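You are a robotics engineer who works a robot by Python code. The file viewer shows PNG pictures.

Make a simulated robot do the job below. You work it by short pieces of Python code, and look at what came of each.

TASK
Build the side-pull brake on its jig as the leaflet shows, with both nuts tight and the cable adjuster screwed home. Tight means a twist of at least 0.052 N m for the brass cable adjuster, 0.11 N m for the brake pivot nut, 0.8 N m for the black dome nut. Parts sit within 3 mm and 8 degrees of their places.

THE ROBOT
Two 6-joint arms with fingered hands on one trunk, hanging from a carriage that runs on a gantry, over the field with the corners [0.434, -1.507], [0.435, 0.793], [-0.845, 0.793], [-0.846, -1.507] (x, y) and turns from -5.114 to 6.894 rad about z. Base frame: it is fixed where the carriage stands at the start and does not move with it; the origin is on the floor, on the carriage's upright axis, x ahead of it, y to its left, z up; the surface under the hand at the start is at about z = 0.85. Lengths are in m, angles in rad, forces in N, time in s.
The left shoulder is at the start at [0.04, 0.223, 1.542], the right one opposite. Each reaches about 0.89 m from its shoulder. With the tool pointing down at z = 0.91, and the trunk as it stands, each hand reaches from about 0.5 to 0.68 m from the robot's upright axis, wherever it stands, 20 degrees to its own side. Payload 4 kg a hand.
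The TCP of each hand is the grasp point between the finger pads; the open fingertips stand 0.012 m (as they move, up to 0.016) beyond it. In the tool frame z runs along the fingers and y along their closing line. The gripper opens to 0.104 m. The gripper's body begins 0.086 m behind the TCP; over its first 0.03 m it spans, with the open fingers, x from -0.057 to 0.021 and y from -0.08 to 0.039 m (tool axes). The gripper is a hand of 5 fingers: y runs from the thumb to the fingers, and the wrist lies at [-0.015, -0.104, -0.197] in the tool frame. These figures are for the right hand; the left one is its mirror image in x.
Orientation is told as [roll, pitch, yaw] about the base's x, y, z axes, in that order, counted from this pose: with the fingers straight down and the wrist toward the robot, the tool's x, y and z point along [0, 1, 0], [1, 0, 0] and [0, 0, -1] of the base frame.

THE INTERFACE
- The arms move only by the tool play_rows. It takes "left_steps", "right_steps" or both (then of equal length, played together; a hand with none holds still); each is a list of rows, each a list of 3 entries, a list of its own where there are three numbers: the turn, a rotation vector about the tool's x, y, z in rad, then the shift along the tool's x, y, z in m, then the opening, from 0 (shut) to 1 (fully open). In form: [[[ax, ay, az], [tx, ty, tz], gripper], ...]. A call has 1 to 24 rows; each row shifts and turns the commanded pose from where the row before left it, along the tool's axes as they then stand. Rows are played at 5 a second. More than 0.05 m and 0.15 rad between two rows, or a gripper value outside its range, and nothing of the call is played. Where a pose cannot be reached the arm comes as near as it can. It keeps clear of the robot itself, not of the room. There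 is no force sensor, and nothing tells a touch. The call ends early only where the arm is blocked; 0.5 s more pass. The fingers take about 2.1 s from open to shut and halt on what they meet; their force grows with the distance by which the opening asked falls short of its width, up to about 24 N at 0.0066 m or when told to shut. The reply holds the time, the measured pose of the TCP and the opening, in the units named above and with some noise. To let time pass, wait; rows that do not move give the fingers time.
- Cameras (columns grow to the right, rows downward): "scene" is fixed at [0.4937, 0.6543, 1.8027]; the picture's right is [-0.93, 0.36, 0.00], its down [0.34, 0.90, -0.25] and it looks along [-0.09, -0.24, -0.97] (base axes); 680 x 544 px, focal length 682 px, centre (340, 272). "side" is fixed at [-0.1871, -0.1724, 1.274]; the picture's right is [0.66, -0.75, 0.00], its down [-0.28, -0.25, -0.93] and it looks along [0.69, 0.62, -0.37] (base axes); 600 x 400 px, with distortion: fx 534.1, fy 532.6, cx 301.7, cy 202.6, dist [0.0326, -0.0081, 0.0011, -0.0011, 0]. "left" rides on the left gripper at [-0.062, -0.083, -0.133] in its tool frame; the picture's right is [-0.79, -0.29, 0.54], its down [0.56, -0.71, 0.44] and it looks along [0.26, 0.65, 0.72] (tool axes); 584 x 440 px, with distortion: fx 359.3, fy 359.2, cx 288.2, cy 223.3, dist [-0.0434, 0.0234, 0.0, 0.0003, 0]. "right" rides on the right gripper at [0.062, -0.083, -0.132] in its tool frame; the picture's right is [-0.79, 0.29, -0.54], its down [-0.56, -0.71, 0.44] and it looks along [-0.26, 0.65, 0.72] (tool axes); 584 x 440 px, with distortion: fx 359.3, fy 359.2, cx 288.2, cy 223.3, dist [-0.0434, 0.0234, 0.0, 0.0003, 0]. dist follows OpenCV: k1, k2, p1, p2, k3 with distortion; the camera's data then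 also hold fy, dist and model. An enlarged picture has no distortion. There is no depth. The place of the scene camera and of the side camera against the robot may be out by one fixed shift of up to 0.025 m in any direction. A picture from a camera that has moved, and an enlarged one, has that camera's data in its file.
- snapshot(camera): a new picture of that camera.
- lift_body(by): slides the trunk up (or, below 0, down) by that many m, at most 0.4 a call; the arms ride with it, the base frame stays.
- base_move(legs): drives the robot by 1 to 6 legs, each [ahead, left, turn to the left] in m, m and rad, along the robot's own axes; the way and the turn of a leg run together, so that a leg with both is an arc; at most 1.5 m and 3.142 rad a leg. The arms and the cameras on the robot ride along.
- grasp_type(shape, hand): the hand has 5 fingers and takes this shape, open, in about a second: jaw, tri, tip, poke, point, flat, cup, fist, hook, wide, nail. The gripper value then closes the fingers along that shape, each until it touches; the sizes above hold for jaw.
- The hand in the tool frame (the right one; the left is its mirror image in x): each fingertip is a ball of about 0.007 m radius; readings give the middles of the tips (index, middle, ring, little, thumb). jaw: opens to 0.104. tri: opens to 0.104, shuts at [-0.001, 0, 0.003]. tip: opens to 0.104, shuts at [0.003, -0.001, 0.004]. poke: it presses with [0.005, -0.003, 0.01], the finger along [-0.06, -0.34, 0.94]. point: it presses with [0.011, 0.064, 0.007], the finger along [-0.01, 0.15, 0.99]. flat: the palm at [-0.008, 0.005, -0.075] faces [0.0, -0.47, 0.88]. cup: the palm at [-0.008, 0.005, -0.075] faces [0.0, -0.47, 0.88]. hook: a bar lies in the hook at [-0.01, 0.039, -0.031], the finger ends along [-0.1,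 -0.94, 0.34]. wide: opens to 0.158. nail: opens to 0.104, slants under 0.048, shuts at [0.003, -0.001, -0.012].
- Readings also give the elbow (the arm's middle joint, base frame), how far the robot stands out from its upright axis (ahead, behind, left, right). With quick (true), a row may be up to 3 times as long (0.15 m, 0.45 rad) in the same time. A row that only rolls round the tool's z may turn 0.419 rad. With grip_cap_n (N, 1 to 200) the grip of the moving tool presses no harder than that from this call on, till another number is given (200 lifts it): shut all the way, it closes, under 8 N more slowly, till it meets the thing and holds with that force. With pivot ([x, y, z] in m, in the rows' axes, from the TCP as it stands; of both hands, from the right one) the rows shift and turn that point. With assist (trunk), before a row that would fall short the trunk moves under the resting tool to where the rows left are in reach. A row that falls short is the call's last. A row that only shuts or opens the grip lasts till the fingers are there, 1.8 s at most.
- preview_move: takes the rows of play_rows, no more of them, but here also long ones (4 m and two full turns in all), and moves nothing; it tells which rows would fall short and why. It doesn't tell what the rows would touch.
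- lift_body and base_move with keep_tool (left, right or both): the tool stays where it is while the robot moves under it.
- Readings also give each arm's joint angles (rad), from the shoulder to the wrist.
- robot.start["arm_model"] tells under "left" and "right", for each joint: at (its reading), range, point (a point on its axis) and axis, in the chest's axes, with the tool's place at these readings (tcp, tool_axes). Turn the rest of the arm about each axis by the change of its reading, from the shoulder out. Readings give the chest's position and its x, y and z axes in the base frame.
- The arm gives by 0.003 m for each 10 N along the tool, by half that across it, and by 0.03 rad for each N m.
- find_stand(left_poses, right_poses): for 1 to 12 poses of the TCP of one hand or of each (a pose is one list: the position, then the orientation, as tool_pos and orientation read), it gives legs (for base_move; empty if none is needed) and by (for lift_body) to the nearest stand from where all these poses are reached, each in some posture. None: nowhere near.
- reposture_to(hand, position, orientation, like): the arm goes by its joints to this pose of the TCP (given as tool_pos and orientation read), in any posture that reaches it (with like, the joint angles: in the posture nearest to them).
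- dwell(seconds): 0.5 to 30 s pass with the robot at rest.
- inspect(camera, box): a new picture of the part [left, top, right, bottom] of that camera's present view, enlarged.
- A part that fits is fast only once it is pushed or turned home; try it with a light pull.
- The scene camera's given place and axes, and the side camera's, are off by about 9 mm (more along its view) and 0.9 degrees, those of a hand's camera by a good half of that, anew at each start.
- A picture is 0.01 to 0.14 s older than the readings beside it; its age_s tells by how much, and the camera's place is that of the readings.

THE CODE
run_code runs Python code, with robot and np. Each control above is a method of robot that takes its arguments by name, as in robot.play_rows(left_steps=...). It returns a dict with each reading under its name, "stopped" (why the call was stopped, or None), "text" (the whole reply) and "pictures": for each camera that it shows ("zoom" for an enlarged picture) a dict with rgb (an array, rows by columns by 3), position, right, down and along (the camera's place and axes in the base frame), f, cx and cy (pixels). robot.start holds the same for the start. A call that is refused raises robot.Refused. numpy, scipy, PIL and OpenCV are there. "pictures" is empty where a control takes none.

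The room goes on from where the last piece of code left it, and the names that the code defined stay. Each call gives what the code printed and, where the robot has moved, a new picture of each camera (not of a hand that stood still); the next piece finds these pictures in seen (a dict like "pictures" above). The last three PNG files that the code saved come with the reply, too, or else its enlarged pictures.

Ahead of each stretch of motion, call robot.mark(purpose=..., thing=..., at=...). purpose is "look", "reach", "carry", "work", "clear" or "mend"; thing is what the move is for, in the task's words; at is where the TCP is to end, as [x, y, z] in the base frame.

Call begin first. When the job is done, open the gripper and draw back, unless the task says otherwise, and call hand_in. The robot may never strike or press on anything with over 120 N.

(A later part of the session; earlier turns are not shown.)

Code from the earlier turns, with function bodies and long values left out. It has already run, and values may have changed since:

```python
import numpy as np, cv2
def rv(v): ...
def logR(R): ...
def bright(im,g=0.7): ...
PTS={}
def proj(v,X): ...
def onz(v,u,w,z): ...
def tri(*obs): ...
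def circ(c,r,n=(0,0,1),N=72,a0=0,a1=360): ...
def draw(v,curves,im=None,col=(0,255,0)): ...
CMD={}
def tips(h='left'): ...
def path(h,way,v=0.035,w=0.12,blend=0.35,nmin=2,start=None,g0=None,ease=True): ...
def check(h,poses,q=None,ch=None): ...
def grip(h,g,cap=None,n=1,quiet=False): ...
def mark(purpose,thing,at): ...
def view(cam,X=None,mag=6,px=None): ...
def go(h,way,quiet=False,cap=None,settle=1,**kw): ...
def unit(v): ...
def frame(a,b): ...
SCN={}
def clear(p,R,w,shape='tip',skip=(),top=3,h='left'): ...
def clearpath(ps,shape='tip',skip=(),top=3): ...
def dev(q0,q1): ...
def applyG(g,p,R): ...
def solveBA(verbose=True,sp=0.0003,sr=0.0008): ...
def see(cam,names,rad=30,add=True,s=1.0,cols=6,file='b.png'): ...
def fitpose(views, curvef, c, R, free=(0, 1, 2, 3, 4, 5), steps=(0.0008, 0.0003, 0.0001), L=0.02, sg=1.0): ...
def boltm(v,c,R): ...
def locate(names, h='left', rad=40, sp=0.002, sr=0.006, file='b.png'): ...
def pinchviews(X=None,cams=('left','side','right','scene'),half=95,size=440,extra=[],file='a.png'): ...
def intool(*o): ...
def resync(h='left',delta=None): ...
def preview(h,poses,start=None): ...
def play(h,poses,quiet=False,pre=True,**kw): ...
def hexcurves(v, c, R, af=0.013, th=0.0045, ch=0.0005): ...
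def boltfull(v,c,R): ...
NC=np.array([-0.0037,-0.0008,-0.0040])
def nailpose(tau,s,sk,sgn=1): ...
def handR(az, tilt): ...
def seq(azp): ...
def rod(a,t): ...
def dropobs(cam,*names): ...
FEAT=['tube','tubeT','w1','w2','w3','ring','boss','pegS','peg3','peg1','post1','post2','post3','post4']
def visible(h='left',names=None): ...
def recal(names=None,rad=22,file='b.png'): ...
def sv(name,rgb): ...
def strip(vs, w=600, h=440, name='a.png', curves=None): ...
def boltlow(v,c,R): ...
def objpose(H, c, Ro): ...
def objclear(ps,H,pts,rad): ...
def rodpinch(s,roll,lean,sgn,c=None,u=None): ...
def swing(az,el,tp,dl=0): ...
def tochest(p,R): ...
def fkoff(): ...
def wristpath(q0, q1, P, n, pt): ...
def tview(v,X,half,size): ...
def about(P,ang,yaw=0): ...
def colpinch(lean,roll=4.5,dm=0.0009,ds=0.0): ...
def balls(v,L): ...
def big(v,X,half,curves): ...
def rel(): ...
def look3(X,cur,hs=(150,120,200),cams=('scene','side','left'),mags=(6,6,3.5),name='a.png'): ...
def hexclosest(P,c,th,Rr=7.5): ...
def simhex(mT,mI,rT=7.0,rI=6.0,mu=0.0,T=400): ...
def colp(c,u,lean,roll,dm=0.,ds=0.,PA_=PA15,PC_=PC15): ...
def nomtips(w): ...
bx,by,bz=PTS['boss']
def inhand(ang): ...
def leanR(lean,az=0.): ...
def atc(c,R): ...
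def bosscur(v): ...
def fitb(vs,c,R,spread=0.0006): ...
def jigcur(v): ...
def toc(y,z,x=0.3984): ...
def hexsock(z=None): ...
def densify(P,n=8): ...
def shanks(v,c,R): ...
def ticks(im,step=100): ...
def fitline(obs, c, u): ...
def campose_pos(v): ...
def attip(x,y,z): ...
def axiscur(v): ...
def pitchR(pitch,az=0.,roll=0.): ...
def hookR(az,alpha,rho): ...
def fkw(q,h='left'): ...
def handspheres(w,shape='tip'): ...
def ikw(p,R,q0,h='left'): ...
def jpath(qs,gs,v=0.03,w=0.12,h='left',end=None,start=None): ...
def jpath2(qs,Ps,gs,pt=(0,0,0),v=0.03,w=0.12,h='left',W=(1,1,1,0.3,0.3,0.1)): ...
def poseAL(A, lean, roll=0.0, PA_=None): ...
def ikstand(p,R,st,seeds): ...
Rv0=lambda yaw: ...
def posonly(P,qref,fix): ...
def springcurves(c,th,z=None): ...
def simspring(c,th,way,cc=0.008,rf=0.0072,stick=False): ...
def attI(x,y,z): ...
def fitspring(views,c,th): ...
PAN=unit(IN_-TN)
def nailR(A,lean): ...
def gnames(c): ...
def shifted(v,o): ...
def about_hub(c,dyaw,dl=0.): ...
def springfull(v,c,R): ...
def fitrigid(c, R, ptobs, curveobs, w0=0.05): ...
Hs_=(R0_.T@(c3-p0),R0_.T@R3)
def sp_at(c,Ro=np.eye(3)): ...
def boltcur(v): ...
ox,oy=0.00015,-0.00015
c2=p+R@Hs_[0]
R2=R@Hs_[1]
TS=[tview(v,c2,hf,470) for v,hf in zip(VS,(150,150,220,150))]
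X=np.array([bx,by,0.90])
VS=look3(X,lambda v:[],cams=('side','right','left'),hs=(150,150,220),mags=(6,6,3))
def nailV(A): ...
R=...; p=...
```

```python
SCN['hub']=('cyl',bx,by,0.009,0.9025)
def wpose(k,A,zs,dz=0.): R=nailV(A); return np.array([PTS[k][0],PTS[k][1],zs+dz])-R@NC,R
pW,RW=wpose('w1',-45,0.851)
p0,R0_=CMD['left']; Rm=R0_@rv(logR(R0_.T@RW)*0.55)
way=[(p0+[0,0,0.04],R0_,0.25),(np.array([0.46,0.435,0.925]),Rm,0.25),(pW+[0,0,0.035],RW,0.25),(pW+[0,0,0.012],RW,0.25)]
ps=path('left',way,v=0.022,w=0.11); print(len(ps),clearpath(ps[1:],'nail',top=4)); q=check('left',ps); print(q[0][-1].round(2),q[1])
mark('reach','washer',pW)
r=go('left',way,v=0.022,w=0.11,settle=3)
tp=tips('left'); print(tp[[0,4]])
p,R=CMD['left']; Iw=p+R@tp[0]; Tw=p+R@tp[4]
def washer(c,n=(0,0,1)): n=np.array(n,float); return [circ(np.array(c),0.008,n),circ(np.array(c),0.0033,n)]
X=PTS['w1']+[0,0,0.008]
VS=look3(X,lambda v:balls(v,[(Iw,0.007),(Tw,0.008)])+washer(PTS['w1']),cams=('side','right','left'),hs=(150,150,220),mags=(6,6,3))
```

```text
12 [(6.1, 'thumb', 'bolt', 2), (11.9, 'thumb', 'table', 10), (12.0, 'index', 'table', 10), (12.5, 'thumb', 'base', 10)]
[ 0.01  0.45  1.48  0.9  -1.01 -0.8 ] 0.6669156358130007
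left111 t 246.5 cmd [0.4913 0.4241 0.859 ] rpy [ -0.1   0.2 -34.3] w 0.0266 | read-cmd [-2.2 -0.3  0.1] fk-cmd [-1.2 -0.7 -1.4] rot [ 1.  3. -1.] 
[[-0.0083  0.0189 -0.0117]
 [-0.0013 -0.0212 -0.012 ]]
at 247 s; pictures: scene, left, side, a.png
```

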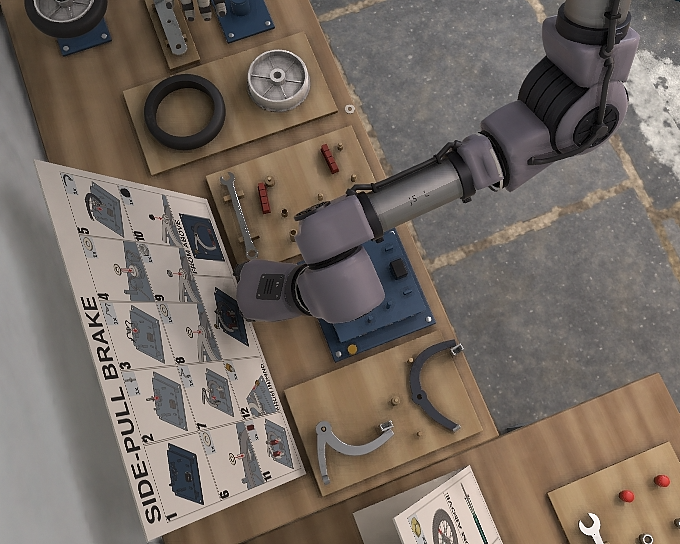

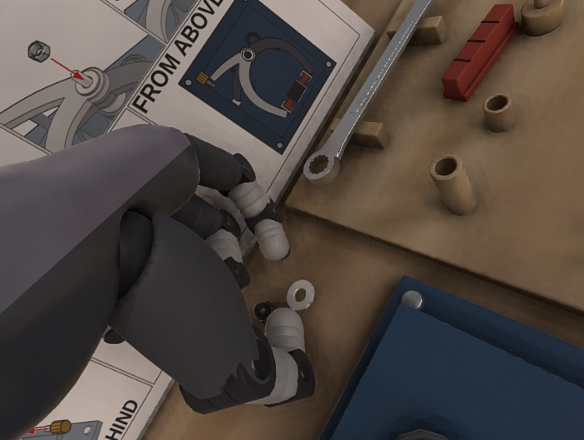

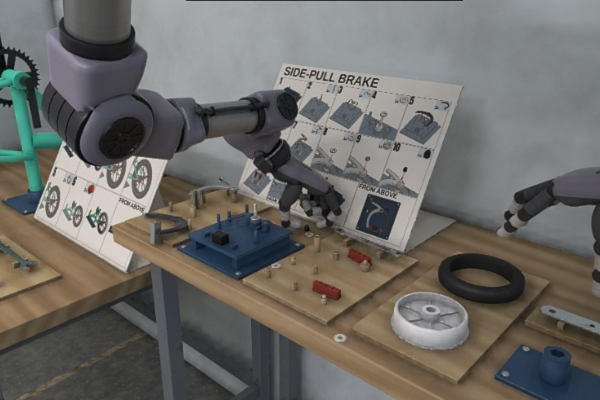

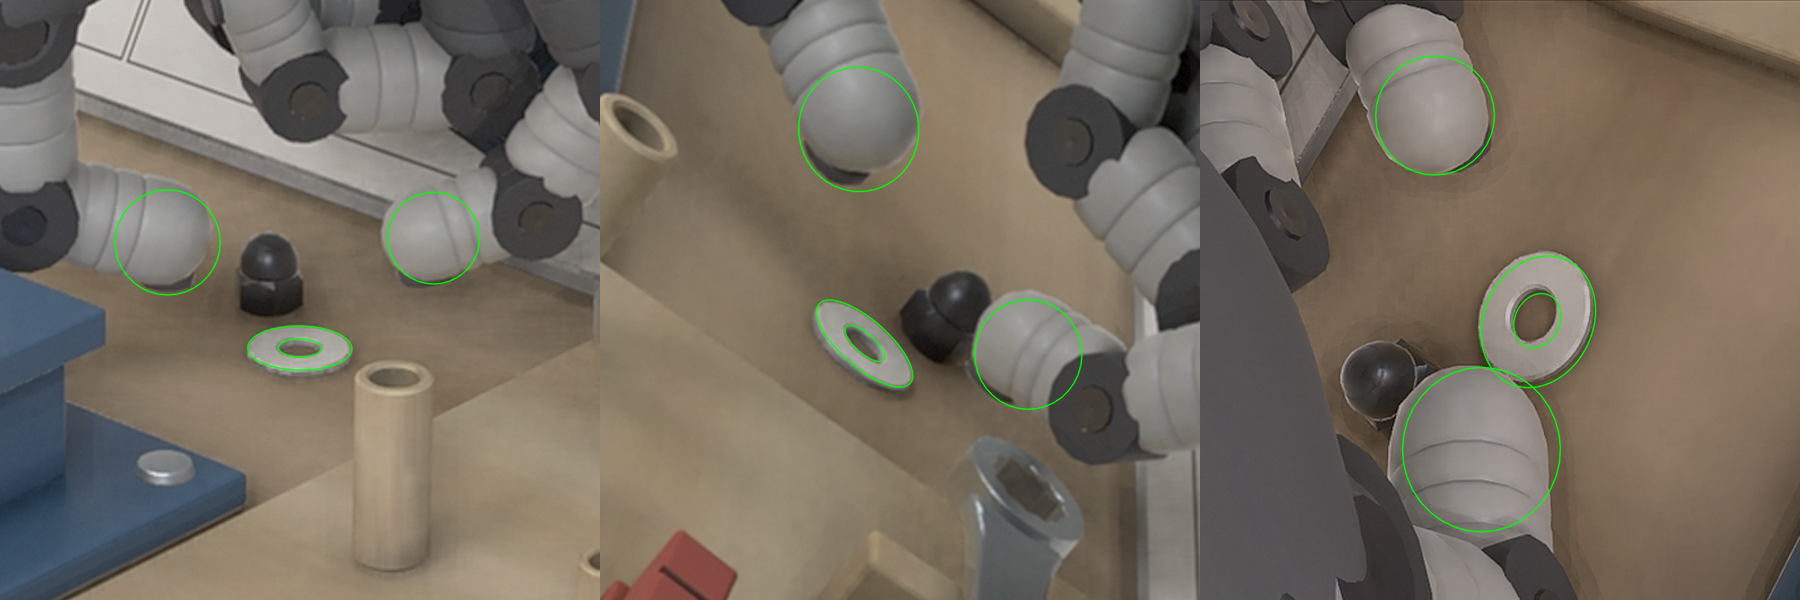

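```python
r=go('left',[(pW+[0,0,-0.0013],RW,0.25)],v=0.005,settle=1)
print(tips('left')[[0,4]])
r=grip('left',0.0,cap=5,n=1)
print(tips('left')[[0,4]])
X=PTS['w1']+[0,0,0.005]
VS=look3(X,lambda v:[],cams=('side','right','left'),hs=(110,110,180),mags=(6,6,3),name='b.png')
mark('carry','washer',pW+[0,0,0.02])
r=go('left',[(pW+[0,0,0.02],RW,0.0)],v=0.008,settle=2)
print(tips('left')[[0,4]])
X=PTS['w1']+[0,0,0.024]
VS=look3(X,lambda v:[],cams=('side','right','left'),hs=(110,110,180),mags=(6,6,3))
```

```text
left112 t 247.9 cmd [0.4913 0.4241 0.8457] rpy [ -0.1   0.1 -34.2] w 0.0266 | read-cmd [-2.4 -1.   0.8] fk-cmd [-1.  -0.7 -1.1] rot [-0.  1.  1.] 
[[-0.0083  0.0189 -0.0117]
 [-0.0013 -0.0212 -0.012 ]]
left113 t 249.6 cmd [0.4913 0.4241 0.8457] rpy [ -0.1   0.2 -34.2] w 0.0066 | read-cmd [-0.7  0.4  1.5] fk-cmd [-0.7 -0.7 -0.5] rot [1. 3. 1.] 
[[-0.0074  0.0079 -0.0109]
 [-0.0012 -0.0149 -0.0131]]
left114 t 251.2 cmd [0.4913 0.4241 0.867 ] rpy [ -0.1   0.2 -34.2] w 0.0058 | read-cmd [-1.6 -0.5 -0.5] fk-cmd [-1.2 -1.5 -1.1] rot [1. 3. 1.] 
[[-0.0074  0.0079 -0.0109]
 [ 0.     -0.015  -0.0121]]
at 251 s; pictures: scene, left, side, b.png, a.png
```

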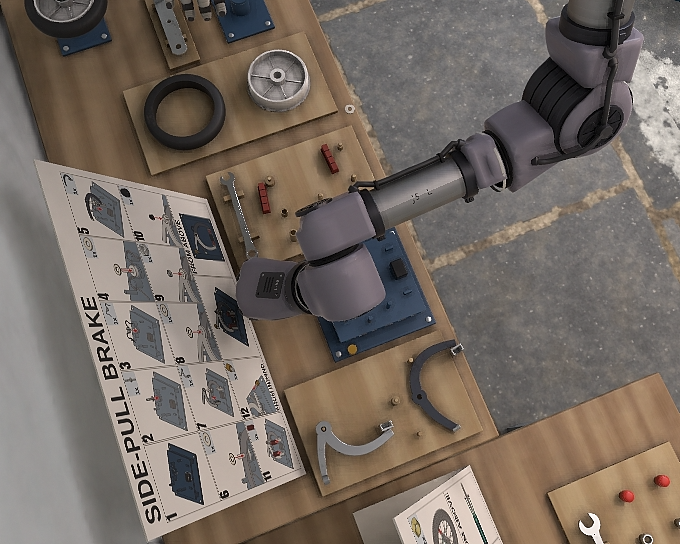

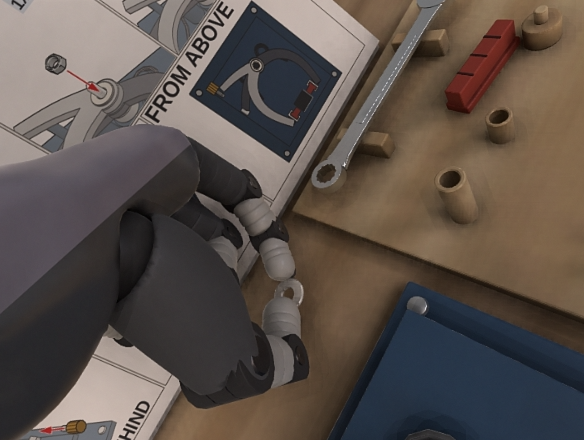

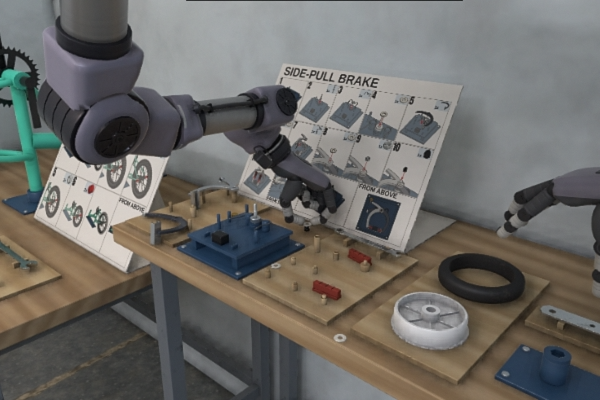

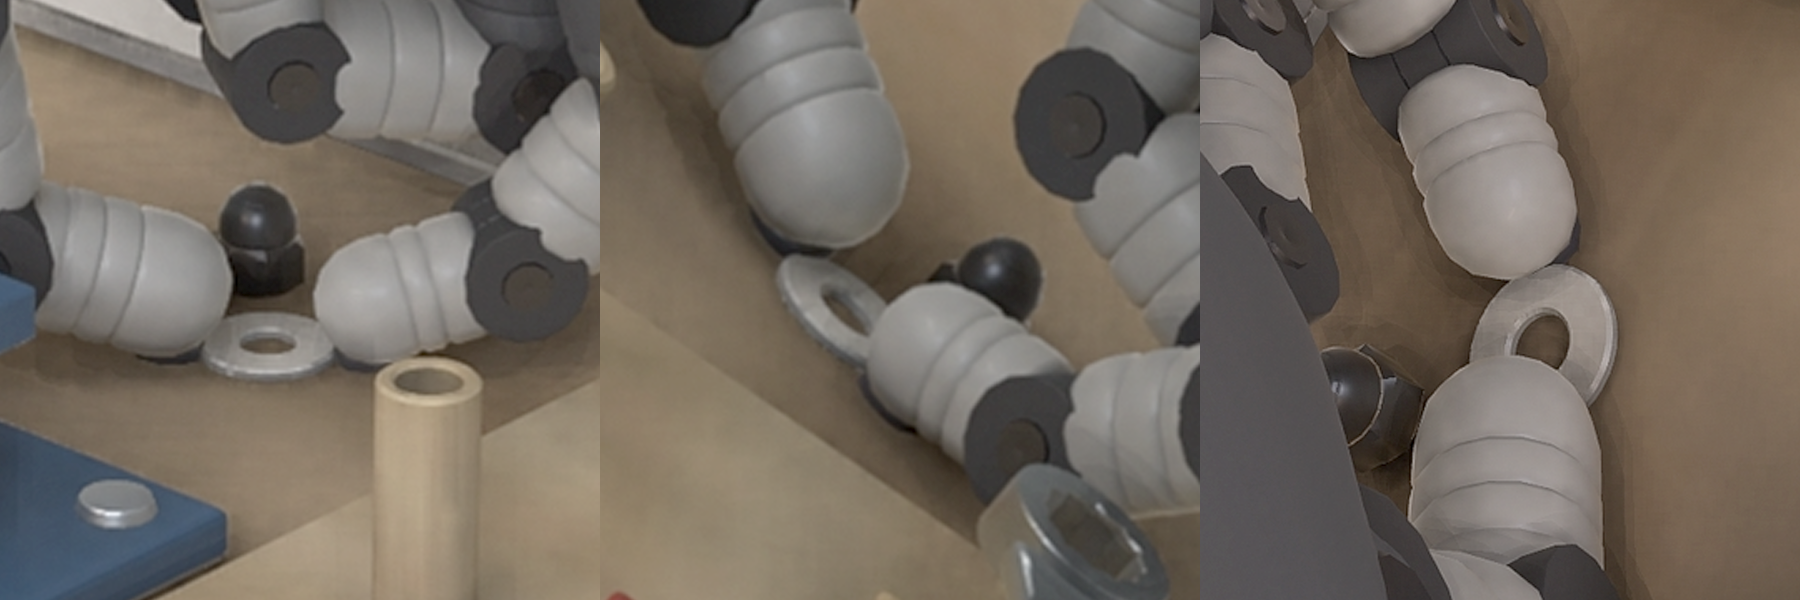

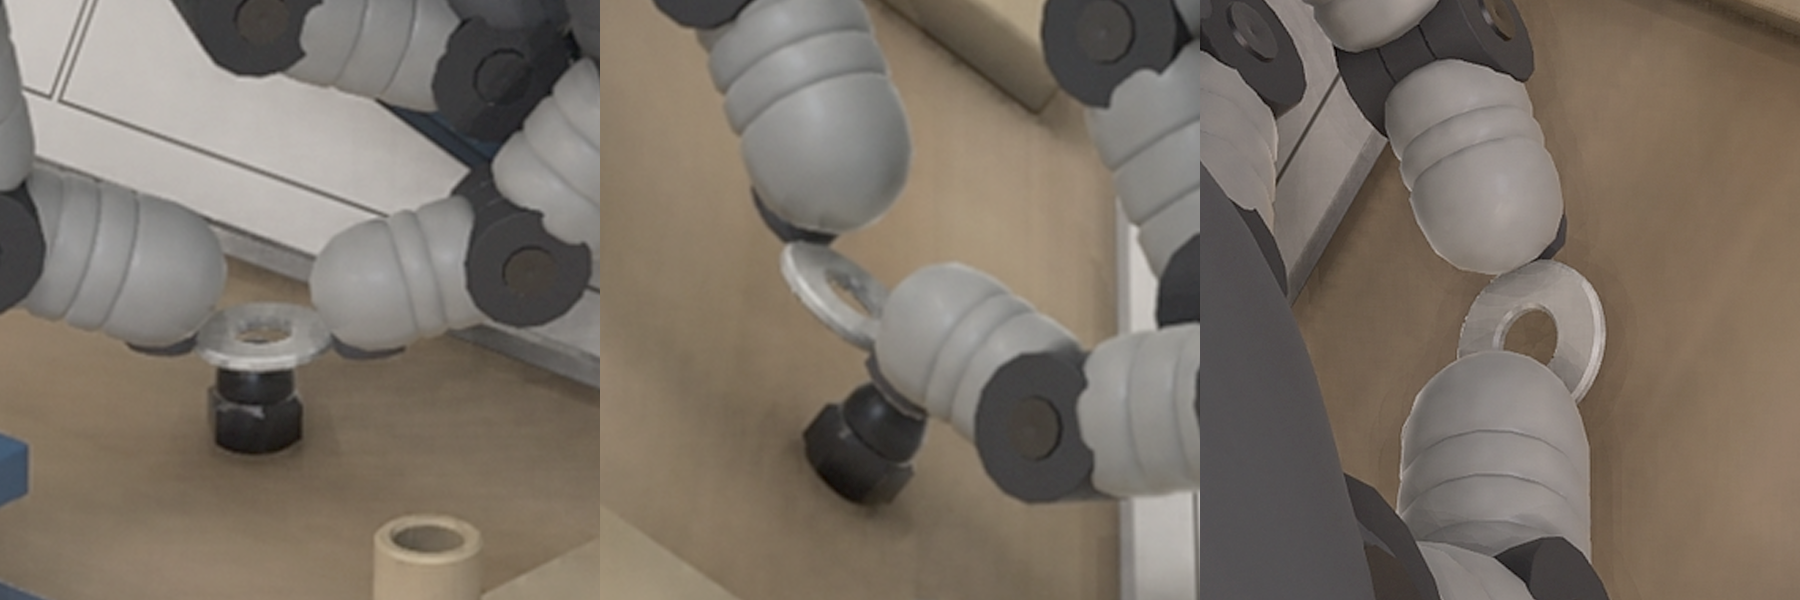

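```python
TS=[tview(v,X,hf,600) for v,hf in zip(VS,(110,110,180))]
cw,e=tri((TS[0],263,333),(TS[1],238,288),(TS[2],330,338)); print(cw,e)
p0,R0_=CMD['left']; Hw=R0_.T@(cw-p0); print(Hw)
def w_at(c,R=None): R=R0_ if R is None else R; return (np.array(c)-R@Hw,R,0.0)
way=[w_at([0.478,0.428,0.915]),w_at([0.42,0.453,0.942]),w_at([bx,by,0.938]),w_at([bx,by,0.9315])]
ps=path('left',way,v=0.015); print(len(ps),clearpath(ps,'nail',top=3),clear(*w_at([bx,by,0.9045])[:2],0.008,'nail',top=4))
mark('carry','washer',w_at([bx,by,0.9045])[0])
r=go('left',way,v=0.015,settle=3)
X=np.array([bx,by,0.930]); c2=np.array([bx,by,0.9315])
VS=look3(X,lambda v:washer(c2)+boltcur(v),cams=('side','right','left'),hs=(80,80,130),mags=(6,6,4))
```

```text
[0.4842 0.4231 0.8734] [0.17 0.94 1.08]
[-0.0048 -0.0053 -0.0064]
12 [(2.4, 'thumb', 'bolt', 11), (5.3, 'index', 'bolt', 11), (20.9, 'index', 'dome', 0)] [(-3.2, 'thumb', 'bolt'), (-0.2, 'thumb', 'hub'), (2.2, 'index', 'hub'), (2.3, 'index', 'bigR')]
left115 t 254.3 cmd [0.4018 0.4634 0.9251] rpy [ -0.1   0.2 -34.3] w 0.0057 | read-cmd [-1.  -0.9  1. ] fk-cmd [-0.  -0.5  0.1] rot [ 1.  3. -1.]
at 254 s; pictures: scene, left, side, a.png
```

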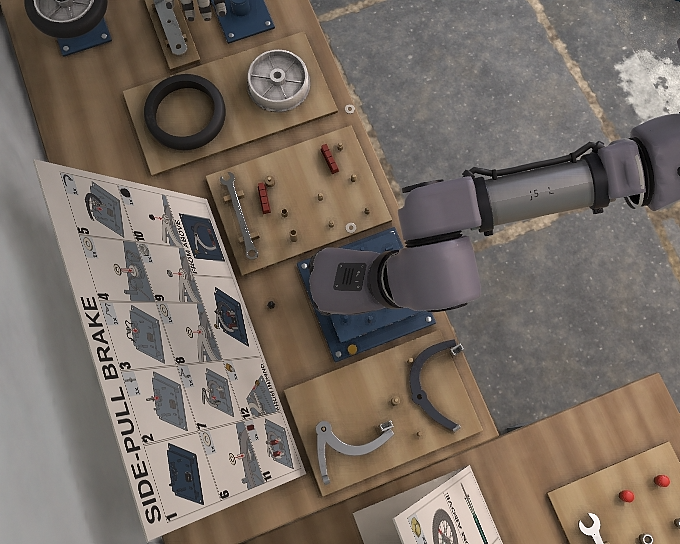

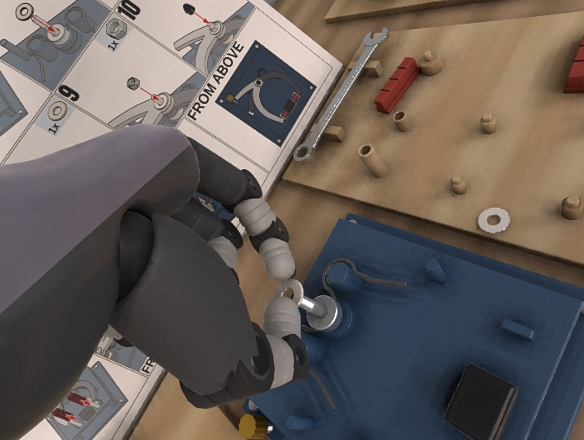

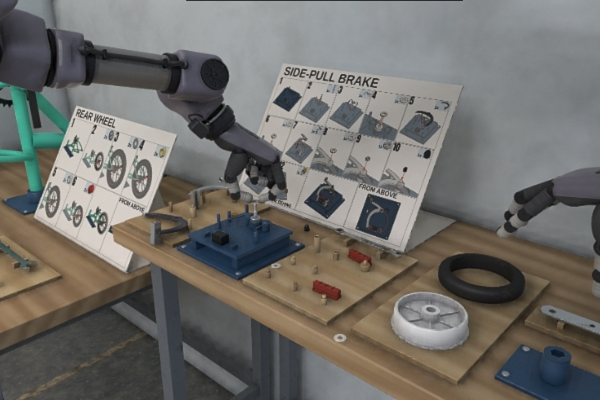

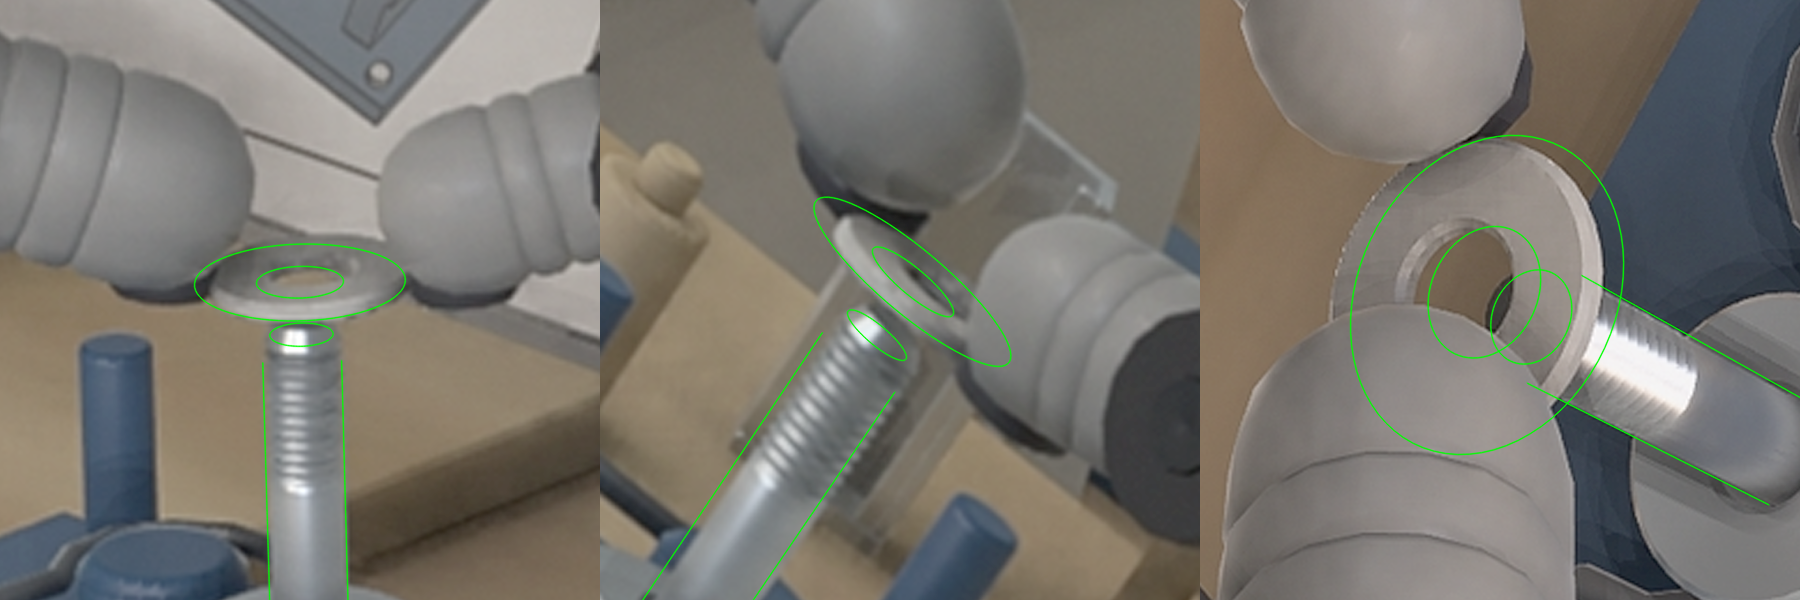

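```python
TS=[tview(v,X,hf,600) for v,hf in zip(VS,(80,80,130))]
BT=np.array([bx,by,0.9272])
def relobs(t,X,u,px):
    d=np.ravel(proj(t,np.array(X)))[:2]-np.array(u); return (t,px[0]+d[0],px[1]+d[1])
o=[relobs(TS[0],BT,(304,333),(316,272)),relobs(TS[1],BT,(289,338),(327,270)),(TS[2],263,283)]
cw,e=tri(*o); print(cw,e,tri(o[0],o[1]),tri(o[0],o[2]))
```

```text
[0.395  0.4621 0.9324] [0.69 0.67 0.55] (array([0.3941, 0.4602, 0.9329]), array([0.01, 0.01])) (array([0.3961, 0.4625, 0.9317]), array([0.14, 0.14]))
at 254 s; pictures: none, as the robot has not moved
```

```python
r=go('left',[w_at([bx-0.0012,by,0.9295]),w_at([bx-0.0012,by,0.921])],v=0.002,settle=1,blend=0.1)
X=np.array([bx,by,0.924])
VS=look3(X,lambda v:[],cams=('side','right','left'),hs=(80,80,130),mags=(6,6,4))
print(tips('left')[[0,4]])
```

```text
left116 t 256.2 cmd [0.4006 0.4634 0.9146] rpy [ -0.1   0.2 -34.3] w 0.0057 | read-cmd [-1.4  1.   1. ] fk-cmd [-0.6 -1.1  0.4] rot [ 1.  3. -1.] 
[[-0.0074  0.0079 -0.0109]
 [ 0.     -0.015  -0.0121]]
at 256 s; pictures: scene, left, side, a.png
```

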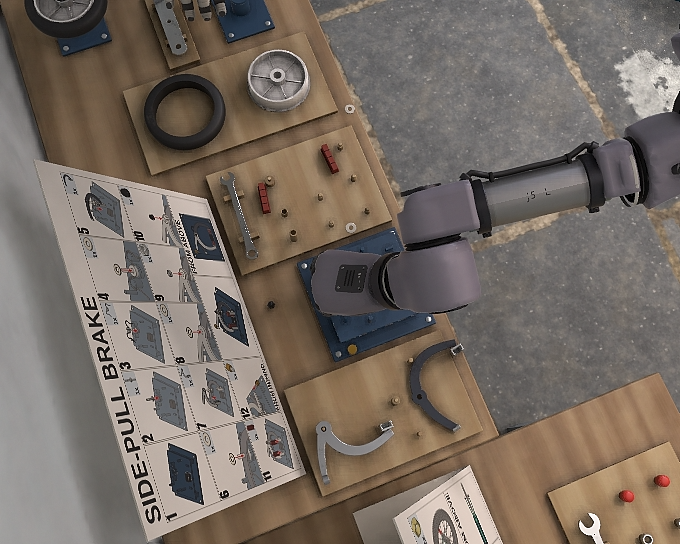

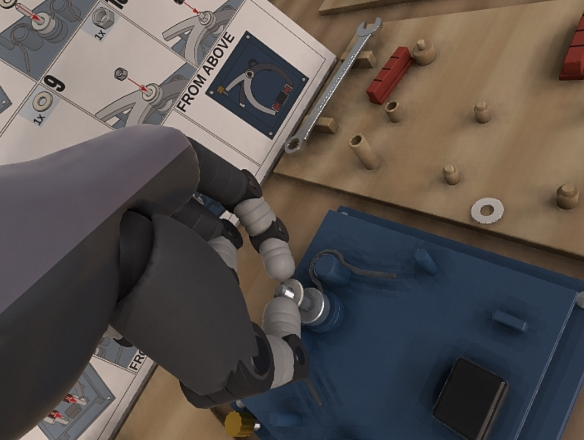

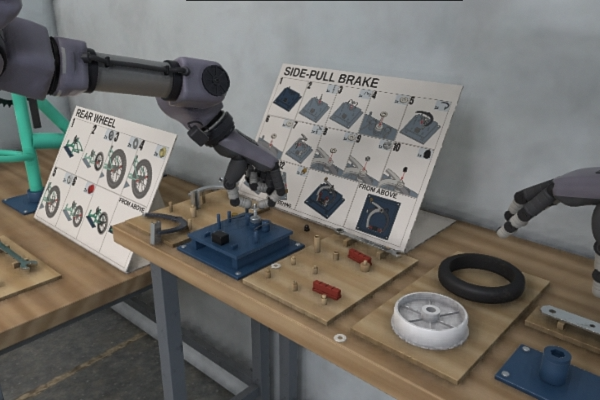

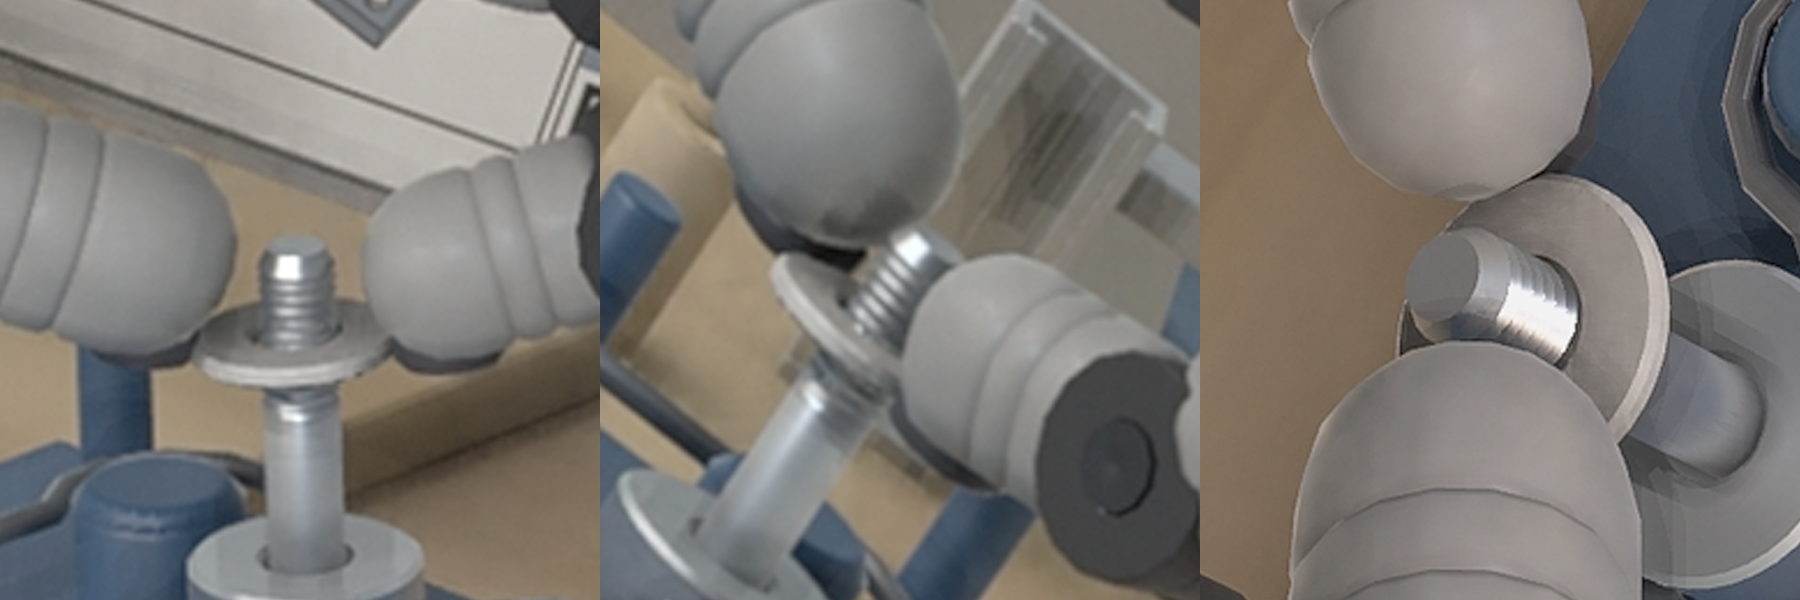

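```python
r=go('left',[w_at([bx-0.001,by,0.9052])],v=0.004,settle=0,quiet=True)
mark('clear','washer',CMD['left'][0])
r=grip('left',0.25,cap=200,n=1)
X=np.array([bx,by,0.905])
VS=look3(X,lambda v:[],cams=('side','right','left'),hs=(110,110,180),mags=(6,6,4),name='b.png')
XD=np.array([0.325,0.63,0.867])
VD=[view('scene',XD,5),view('side',XD,5),view('right',XD,6)]
TD=[tview(v,XD,hf,600) for v,hf in zip(VD,(270,200,220))]
sv('a.png',np.hstack([bright(t['rgb'],0.6) for t in TD]))
```

```text
left118 t 259.2 cmd [0.4008 0.4634 0.8988] rpy [ -0.1   0.2 -34.3] w 0.0267 | read-cmd [-0.4  1.3  1. ] fk-cmd [-1.7 -0.5 -0.7] rot [ 1.  3. -1.]
at 259 s; pictures: scene, left, side, b.png, a.png
```

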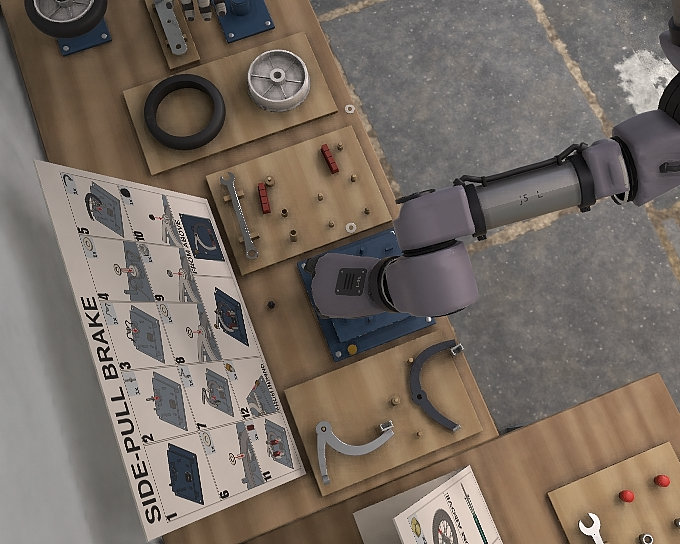

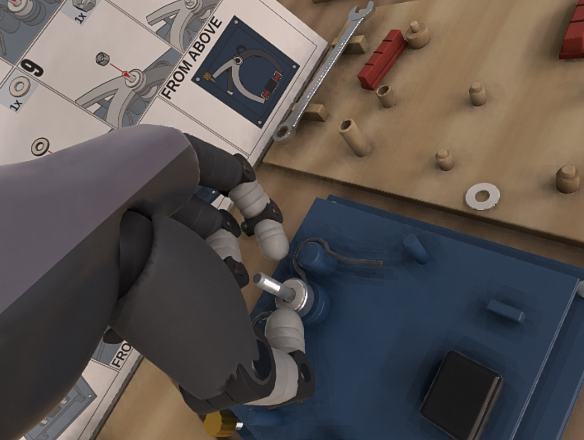

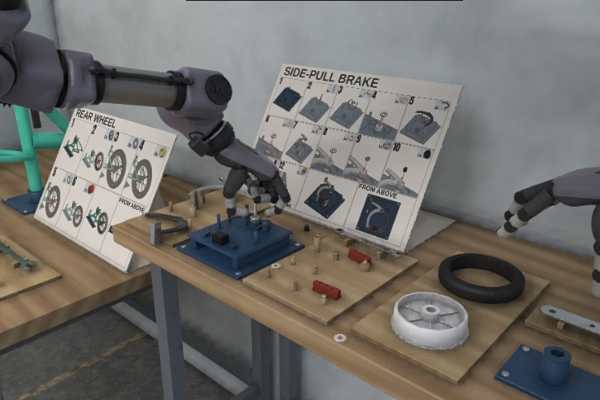

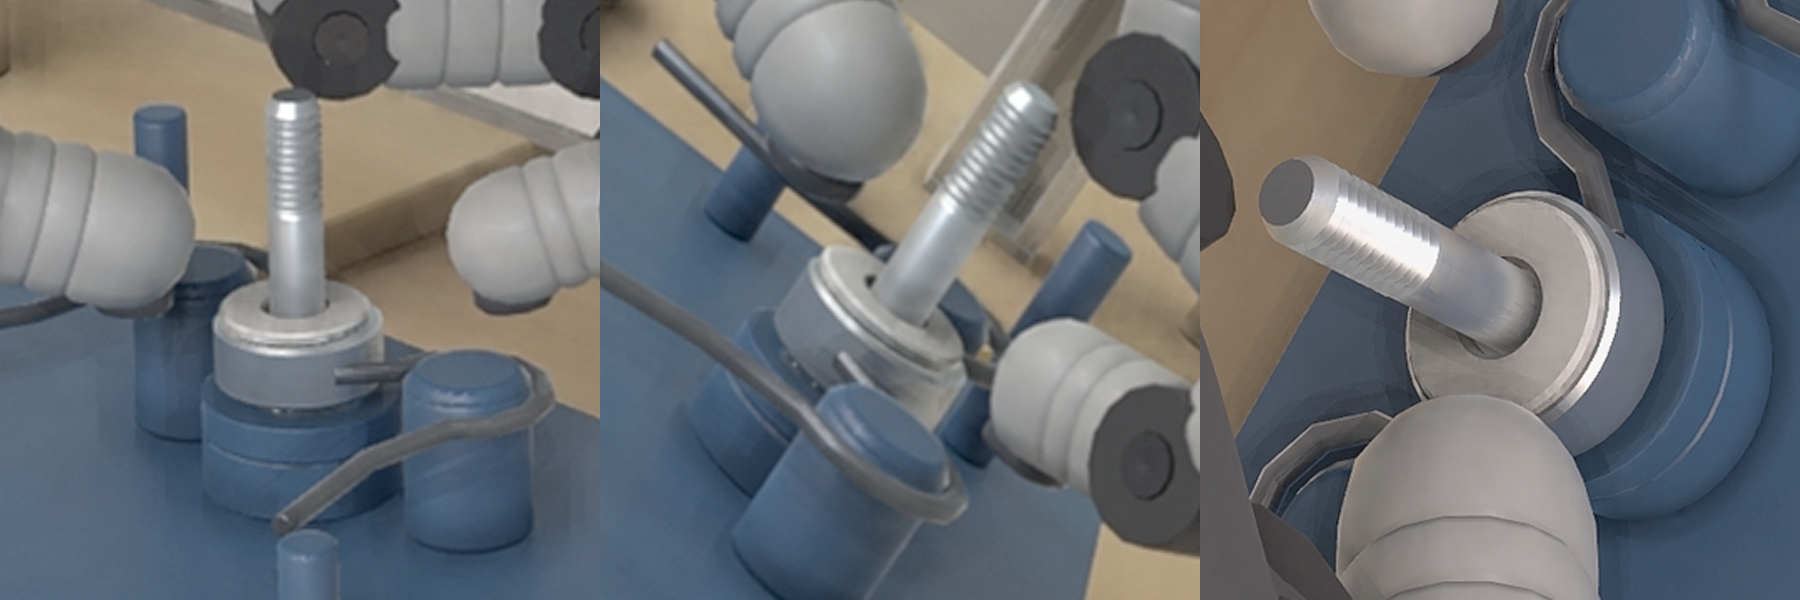

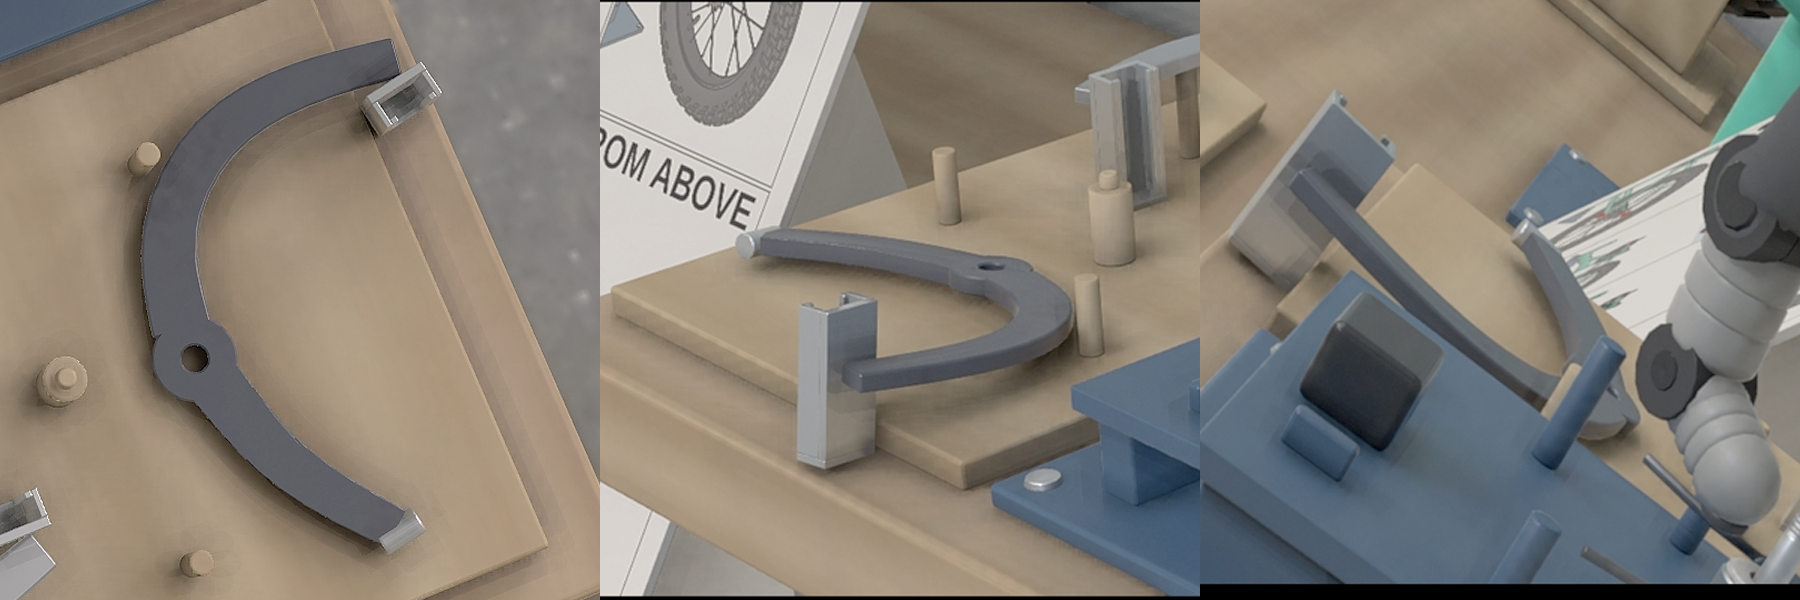

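```python
SCN['hub']=('cyl',bx,by,0.009,0.904)
FEAT[:]=[n for n in FEAT if n!='w1']; SCN.pop('w1',None)
VD=[view('scene',XD,4.5),view('side',XD+[-0.005,0,0],6)]
TD=[tview(v,X_,hf,900) for v,X_,hf in zip(VD,(XD,XD+[-0.005,0,0]),(240,190))]
sv('a.png',np.hstack([ticks(bright(t['rgb'],0.6)) for t in TD]))
ims=[]
for box in ([165,200,228,268],[205,285,255,352]):
    ims.append(np.rot90(robot.inspect(camera='scene',box=box)['pictures']['zoom']['rgb'],-1))
ims.append(np.rot90(robot.inspect(camera='scene',box=[165,375,225,435])['pictures']['zoom']['rgb'],-1))
sv('b.png',np.hstack([bright(i) for i in ims]))
```

```text
at 259 s; pictures: a.png, b.png
```

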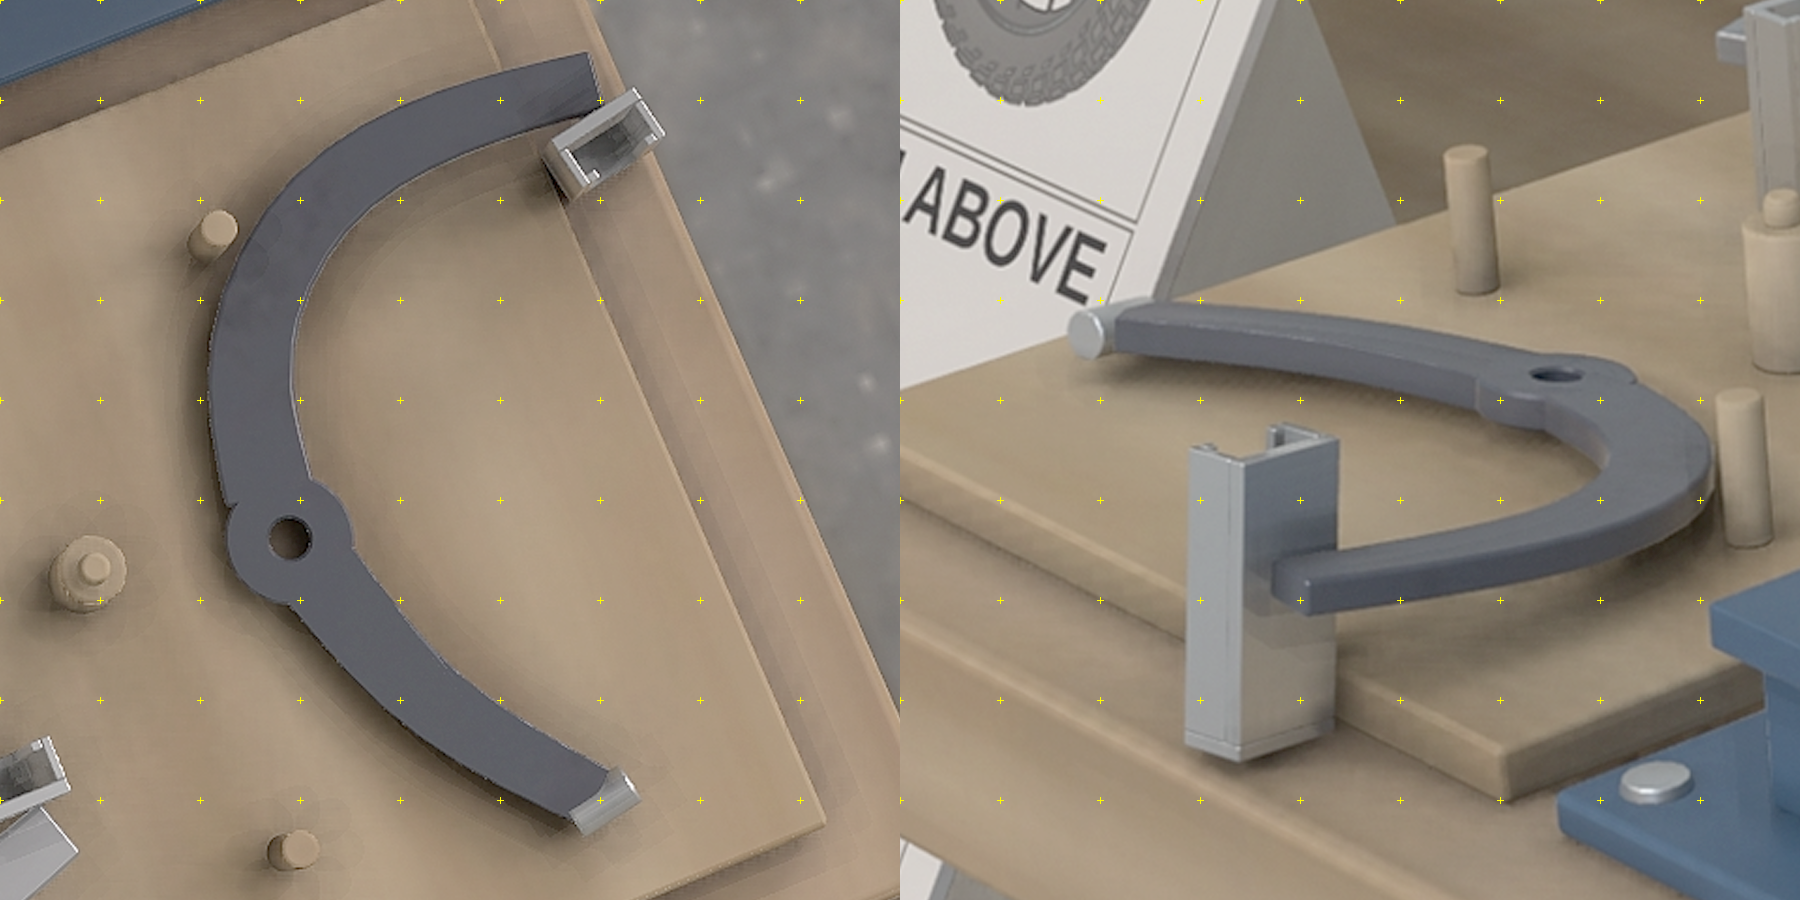

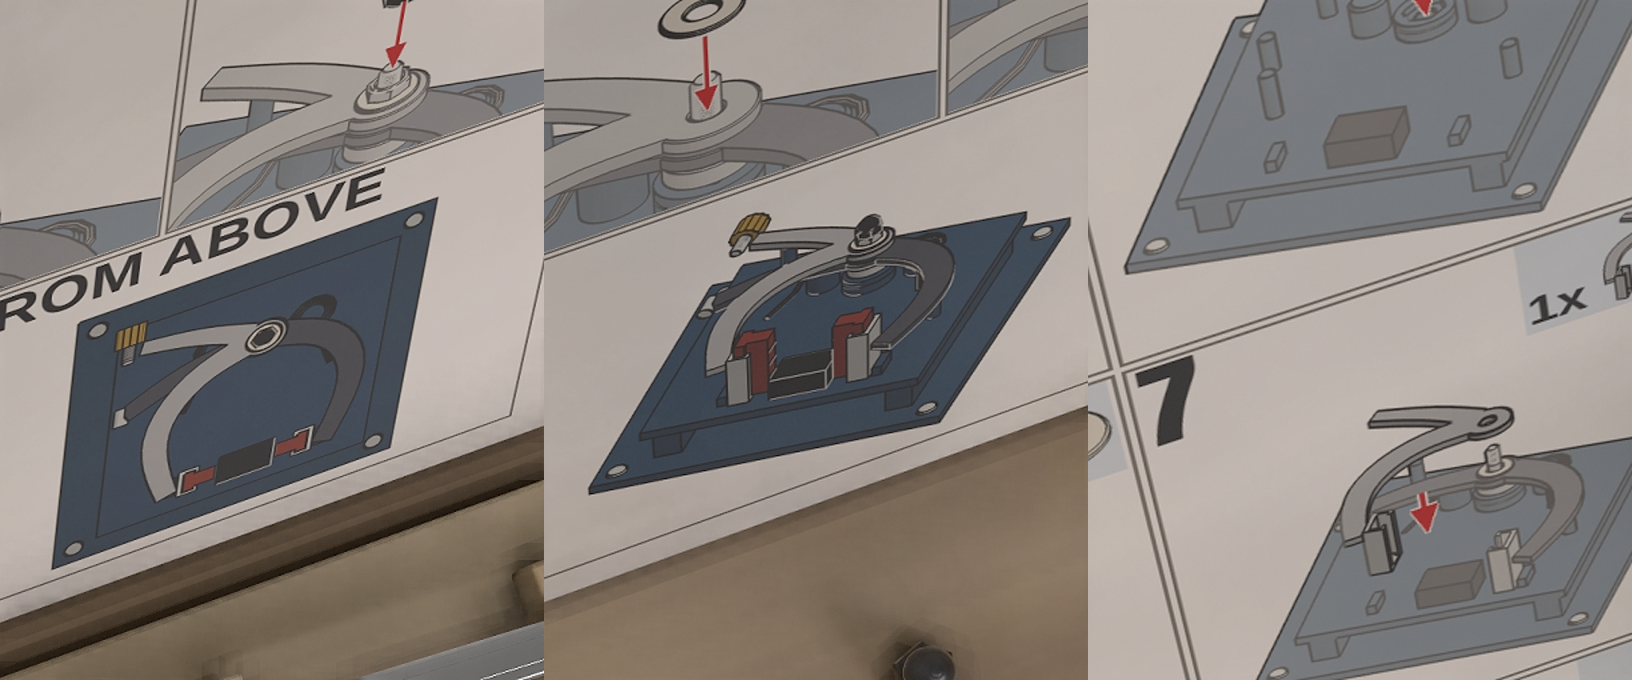

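```python
Kp={}
for nm,a,b in [('hole',(290,537),(657,373)),('endO',(588,53),(410,578)),('anchI',(612,772),(218,312)),('A',(636,88),(343,460)),('B',(665,133),(289,448)),('C',(578,197),(385,423)),('D',(548,152),(438,438)),('ankF',(632,783),(187,336))]:
    X_,e=tri((TD[0],*a),(TD[1],*b)); Kp[nm]=X_; print(nm,X_.round(4),e)
nD=unit(np.cross(Kp['endO']-Kp['hole'],Kp['anchI']-Kp['hole'])); nD*=np.sign(nD[2]); print('normal',nD,np.degrees(np.arccos(nD[2])))
def onplane(v,u,w,P,n):
    a=onz(v,u,w,0.9); b=onz(v,u,w,0.8); t=(P-a)@n/((b-a)@n); return a+(b-a)*t
# own frame: origin hole top centre, x along the holder's long side
ex=unit((Kp['D']-Kp['A'])+(Kp['C']-Kp['B'])); ex=unit(ex-nD*(ex@nD)); RD=np.column_stack([ex,np.cross(nD,ex),nD]); cD=Kp['hole']
print('yaw',np.degrees(np.arctan2(ex[1],ex[0])))
loc=lambda X:RD.T@(X-cD)
for k in 'ABCD': print(k,(loc(Kp[k])*1e3).round(1))
print('anchor face',(loc(Kp['ankF'])*1e3).round(1))
outer=[(588,53),(520,66),(450,87),(385,114),(325,152),(277,198),(240,255),(217,320),(210,385),(214,445),(226,503)]
inner=[(600,103),(545,120),(480,142),(420,172),(368,205),(328,248),(301,300),(290,355),(293,410),(311,478)]
tailO=[(290,603),(330,655),(385,708),(450,757),(520,795),(570,816)]
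tailI=[(353,548),(385,598),(430,648),(490,697),(550,738),(612,772)]
DK={k:np.array([loc(onplane(TD[0],u,w,cD,nD)) for u,w in P]) for k,P in dict(outer=outer,inner=inner,tailO=tailO,tailI=tailI).items()}
for k in DK: DK[k][:,2]=0; print(k,(DK[k][:,:2]*1e3).round(1).tolist())
print('boss r',np.linalg.norm(loc(onplane(TD[0],228,540,cD,nD))),'hole r',np.linalg.norm(loc(onplane(TD[0],268,537,cD,nD))))
# heights from the side view: bar's underside at its end, holder's foot
def along(v,P,n,u,w):
    ts=np.linspace(0,0.05,501); pr=proj(v,P-np.outer(ts,n))[:,:2]; return ts[np.linalg.norm(pr-[u,w],axis=1).argmin()]
print('bar thick',along(TD[1],Kp['endO'],nD,408,613),'holder length',along(TD[1],Kp['A'],nD,338,765),along(TD[1],Kp['D'],nD,435,728),proj(TD[1],Kp['A']-nD*0.038))
print('peg',tri((TD[0],219,228),(TD[1],840,398)))
```

```text
hole [0.3545 0.6334 0.8659] [0.03 0.03]
endO [0.2805 0.5795 0.878 ] [0.13 0.13]
anchI [0.3219 0.686  0.8698] [0.41 0.41]
A [0.2787 0.5886 0.8914] [0.16 0.16]
B [0.277 0.597 0.891] [0.08 0.08]
C [0.2933 0.6013 0.8878] [0.26 0.26]
D [0.295  0.5928 0.8878] [0.13 0.13]
ankF [0.3189 0.6889 0.8664] [0.25 0.25]
normal [0.1482 0.019  0.9888] 8.592084989718737
yaw 14.548503694863111
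A [-87.5 -24.1  13.1]
B [-87.  -15.5  12.6]
C [-69.8 -15.5  12. ]
D [-70.3 -24.1  12. ]
anchor face [-20.4  62.6  -3.7]
outer [[-86.1, -33.5], [-76.0, -38.4], [-64.8, -42.4], [-53.7, -45.2], [-42.1, -46.0], [-31.3, -44.7], [-20.8, -40.9], [-11.5, -34.7], [-4.2, -27.0], [1.0, -19.0], [5.1, -10.4]]
inner [[-82.7, -25.9], [-73.9, -29.0], [-63.2, -32.4], [-52.5, -34.3], [-42.5, -35.0], [-33.0, -33.3], [-24.4, -29.2], [-17.6, -23.2], [-12.6, -15.9], [-8.4, -5.5]]
tailO [[6.4, 8.3], [6.2, 18.6], [4.1, 30.4], [0.4, 42.6], [-5.0, 53.7], [-9.4, 60.9]]
tailI [[-7.1, 7.3], [-6.4, 16.6], [-7.4, 27.1], [-10.5, 38.8], [-14.3, 49.5], [-18.9, 59.4]]
boss r 0.010030507820137244 hole r 0.0035706805863774077
bar thick 0.0044 holder length 0.0388 0.0374 [334.5929 758.8212]
peg (array([0.3479, 0.5841, 0.8788]), array([0.03, 0.03]))
at 259 s; pictures: none, as the robot has not moved
```

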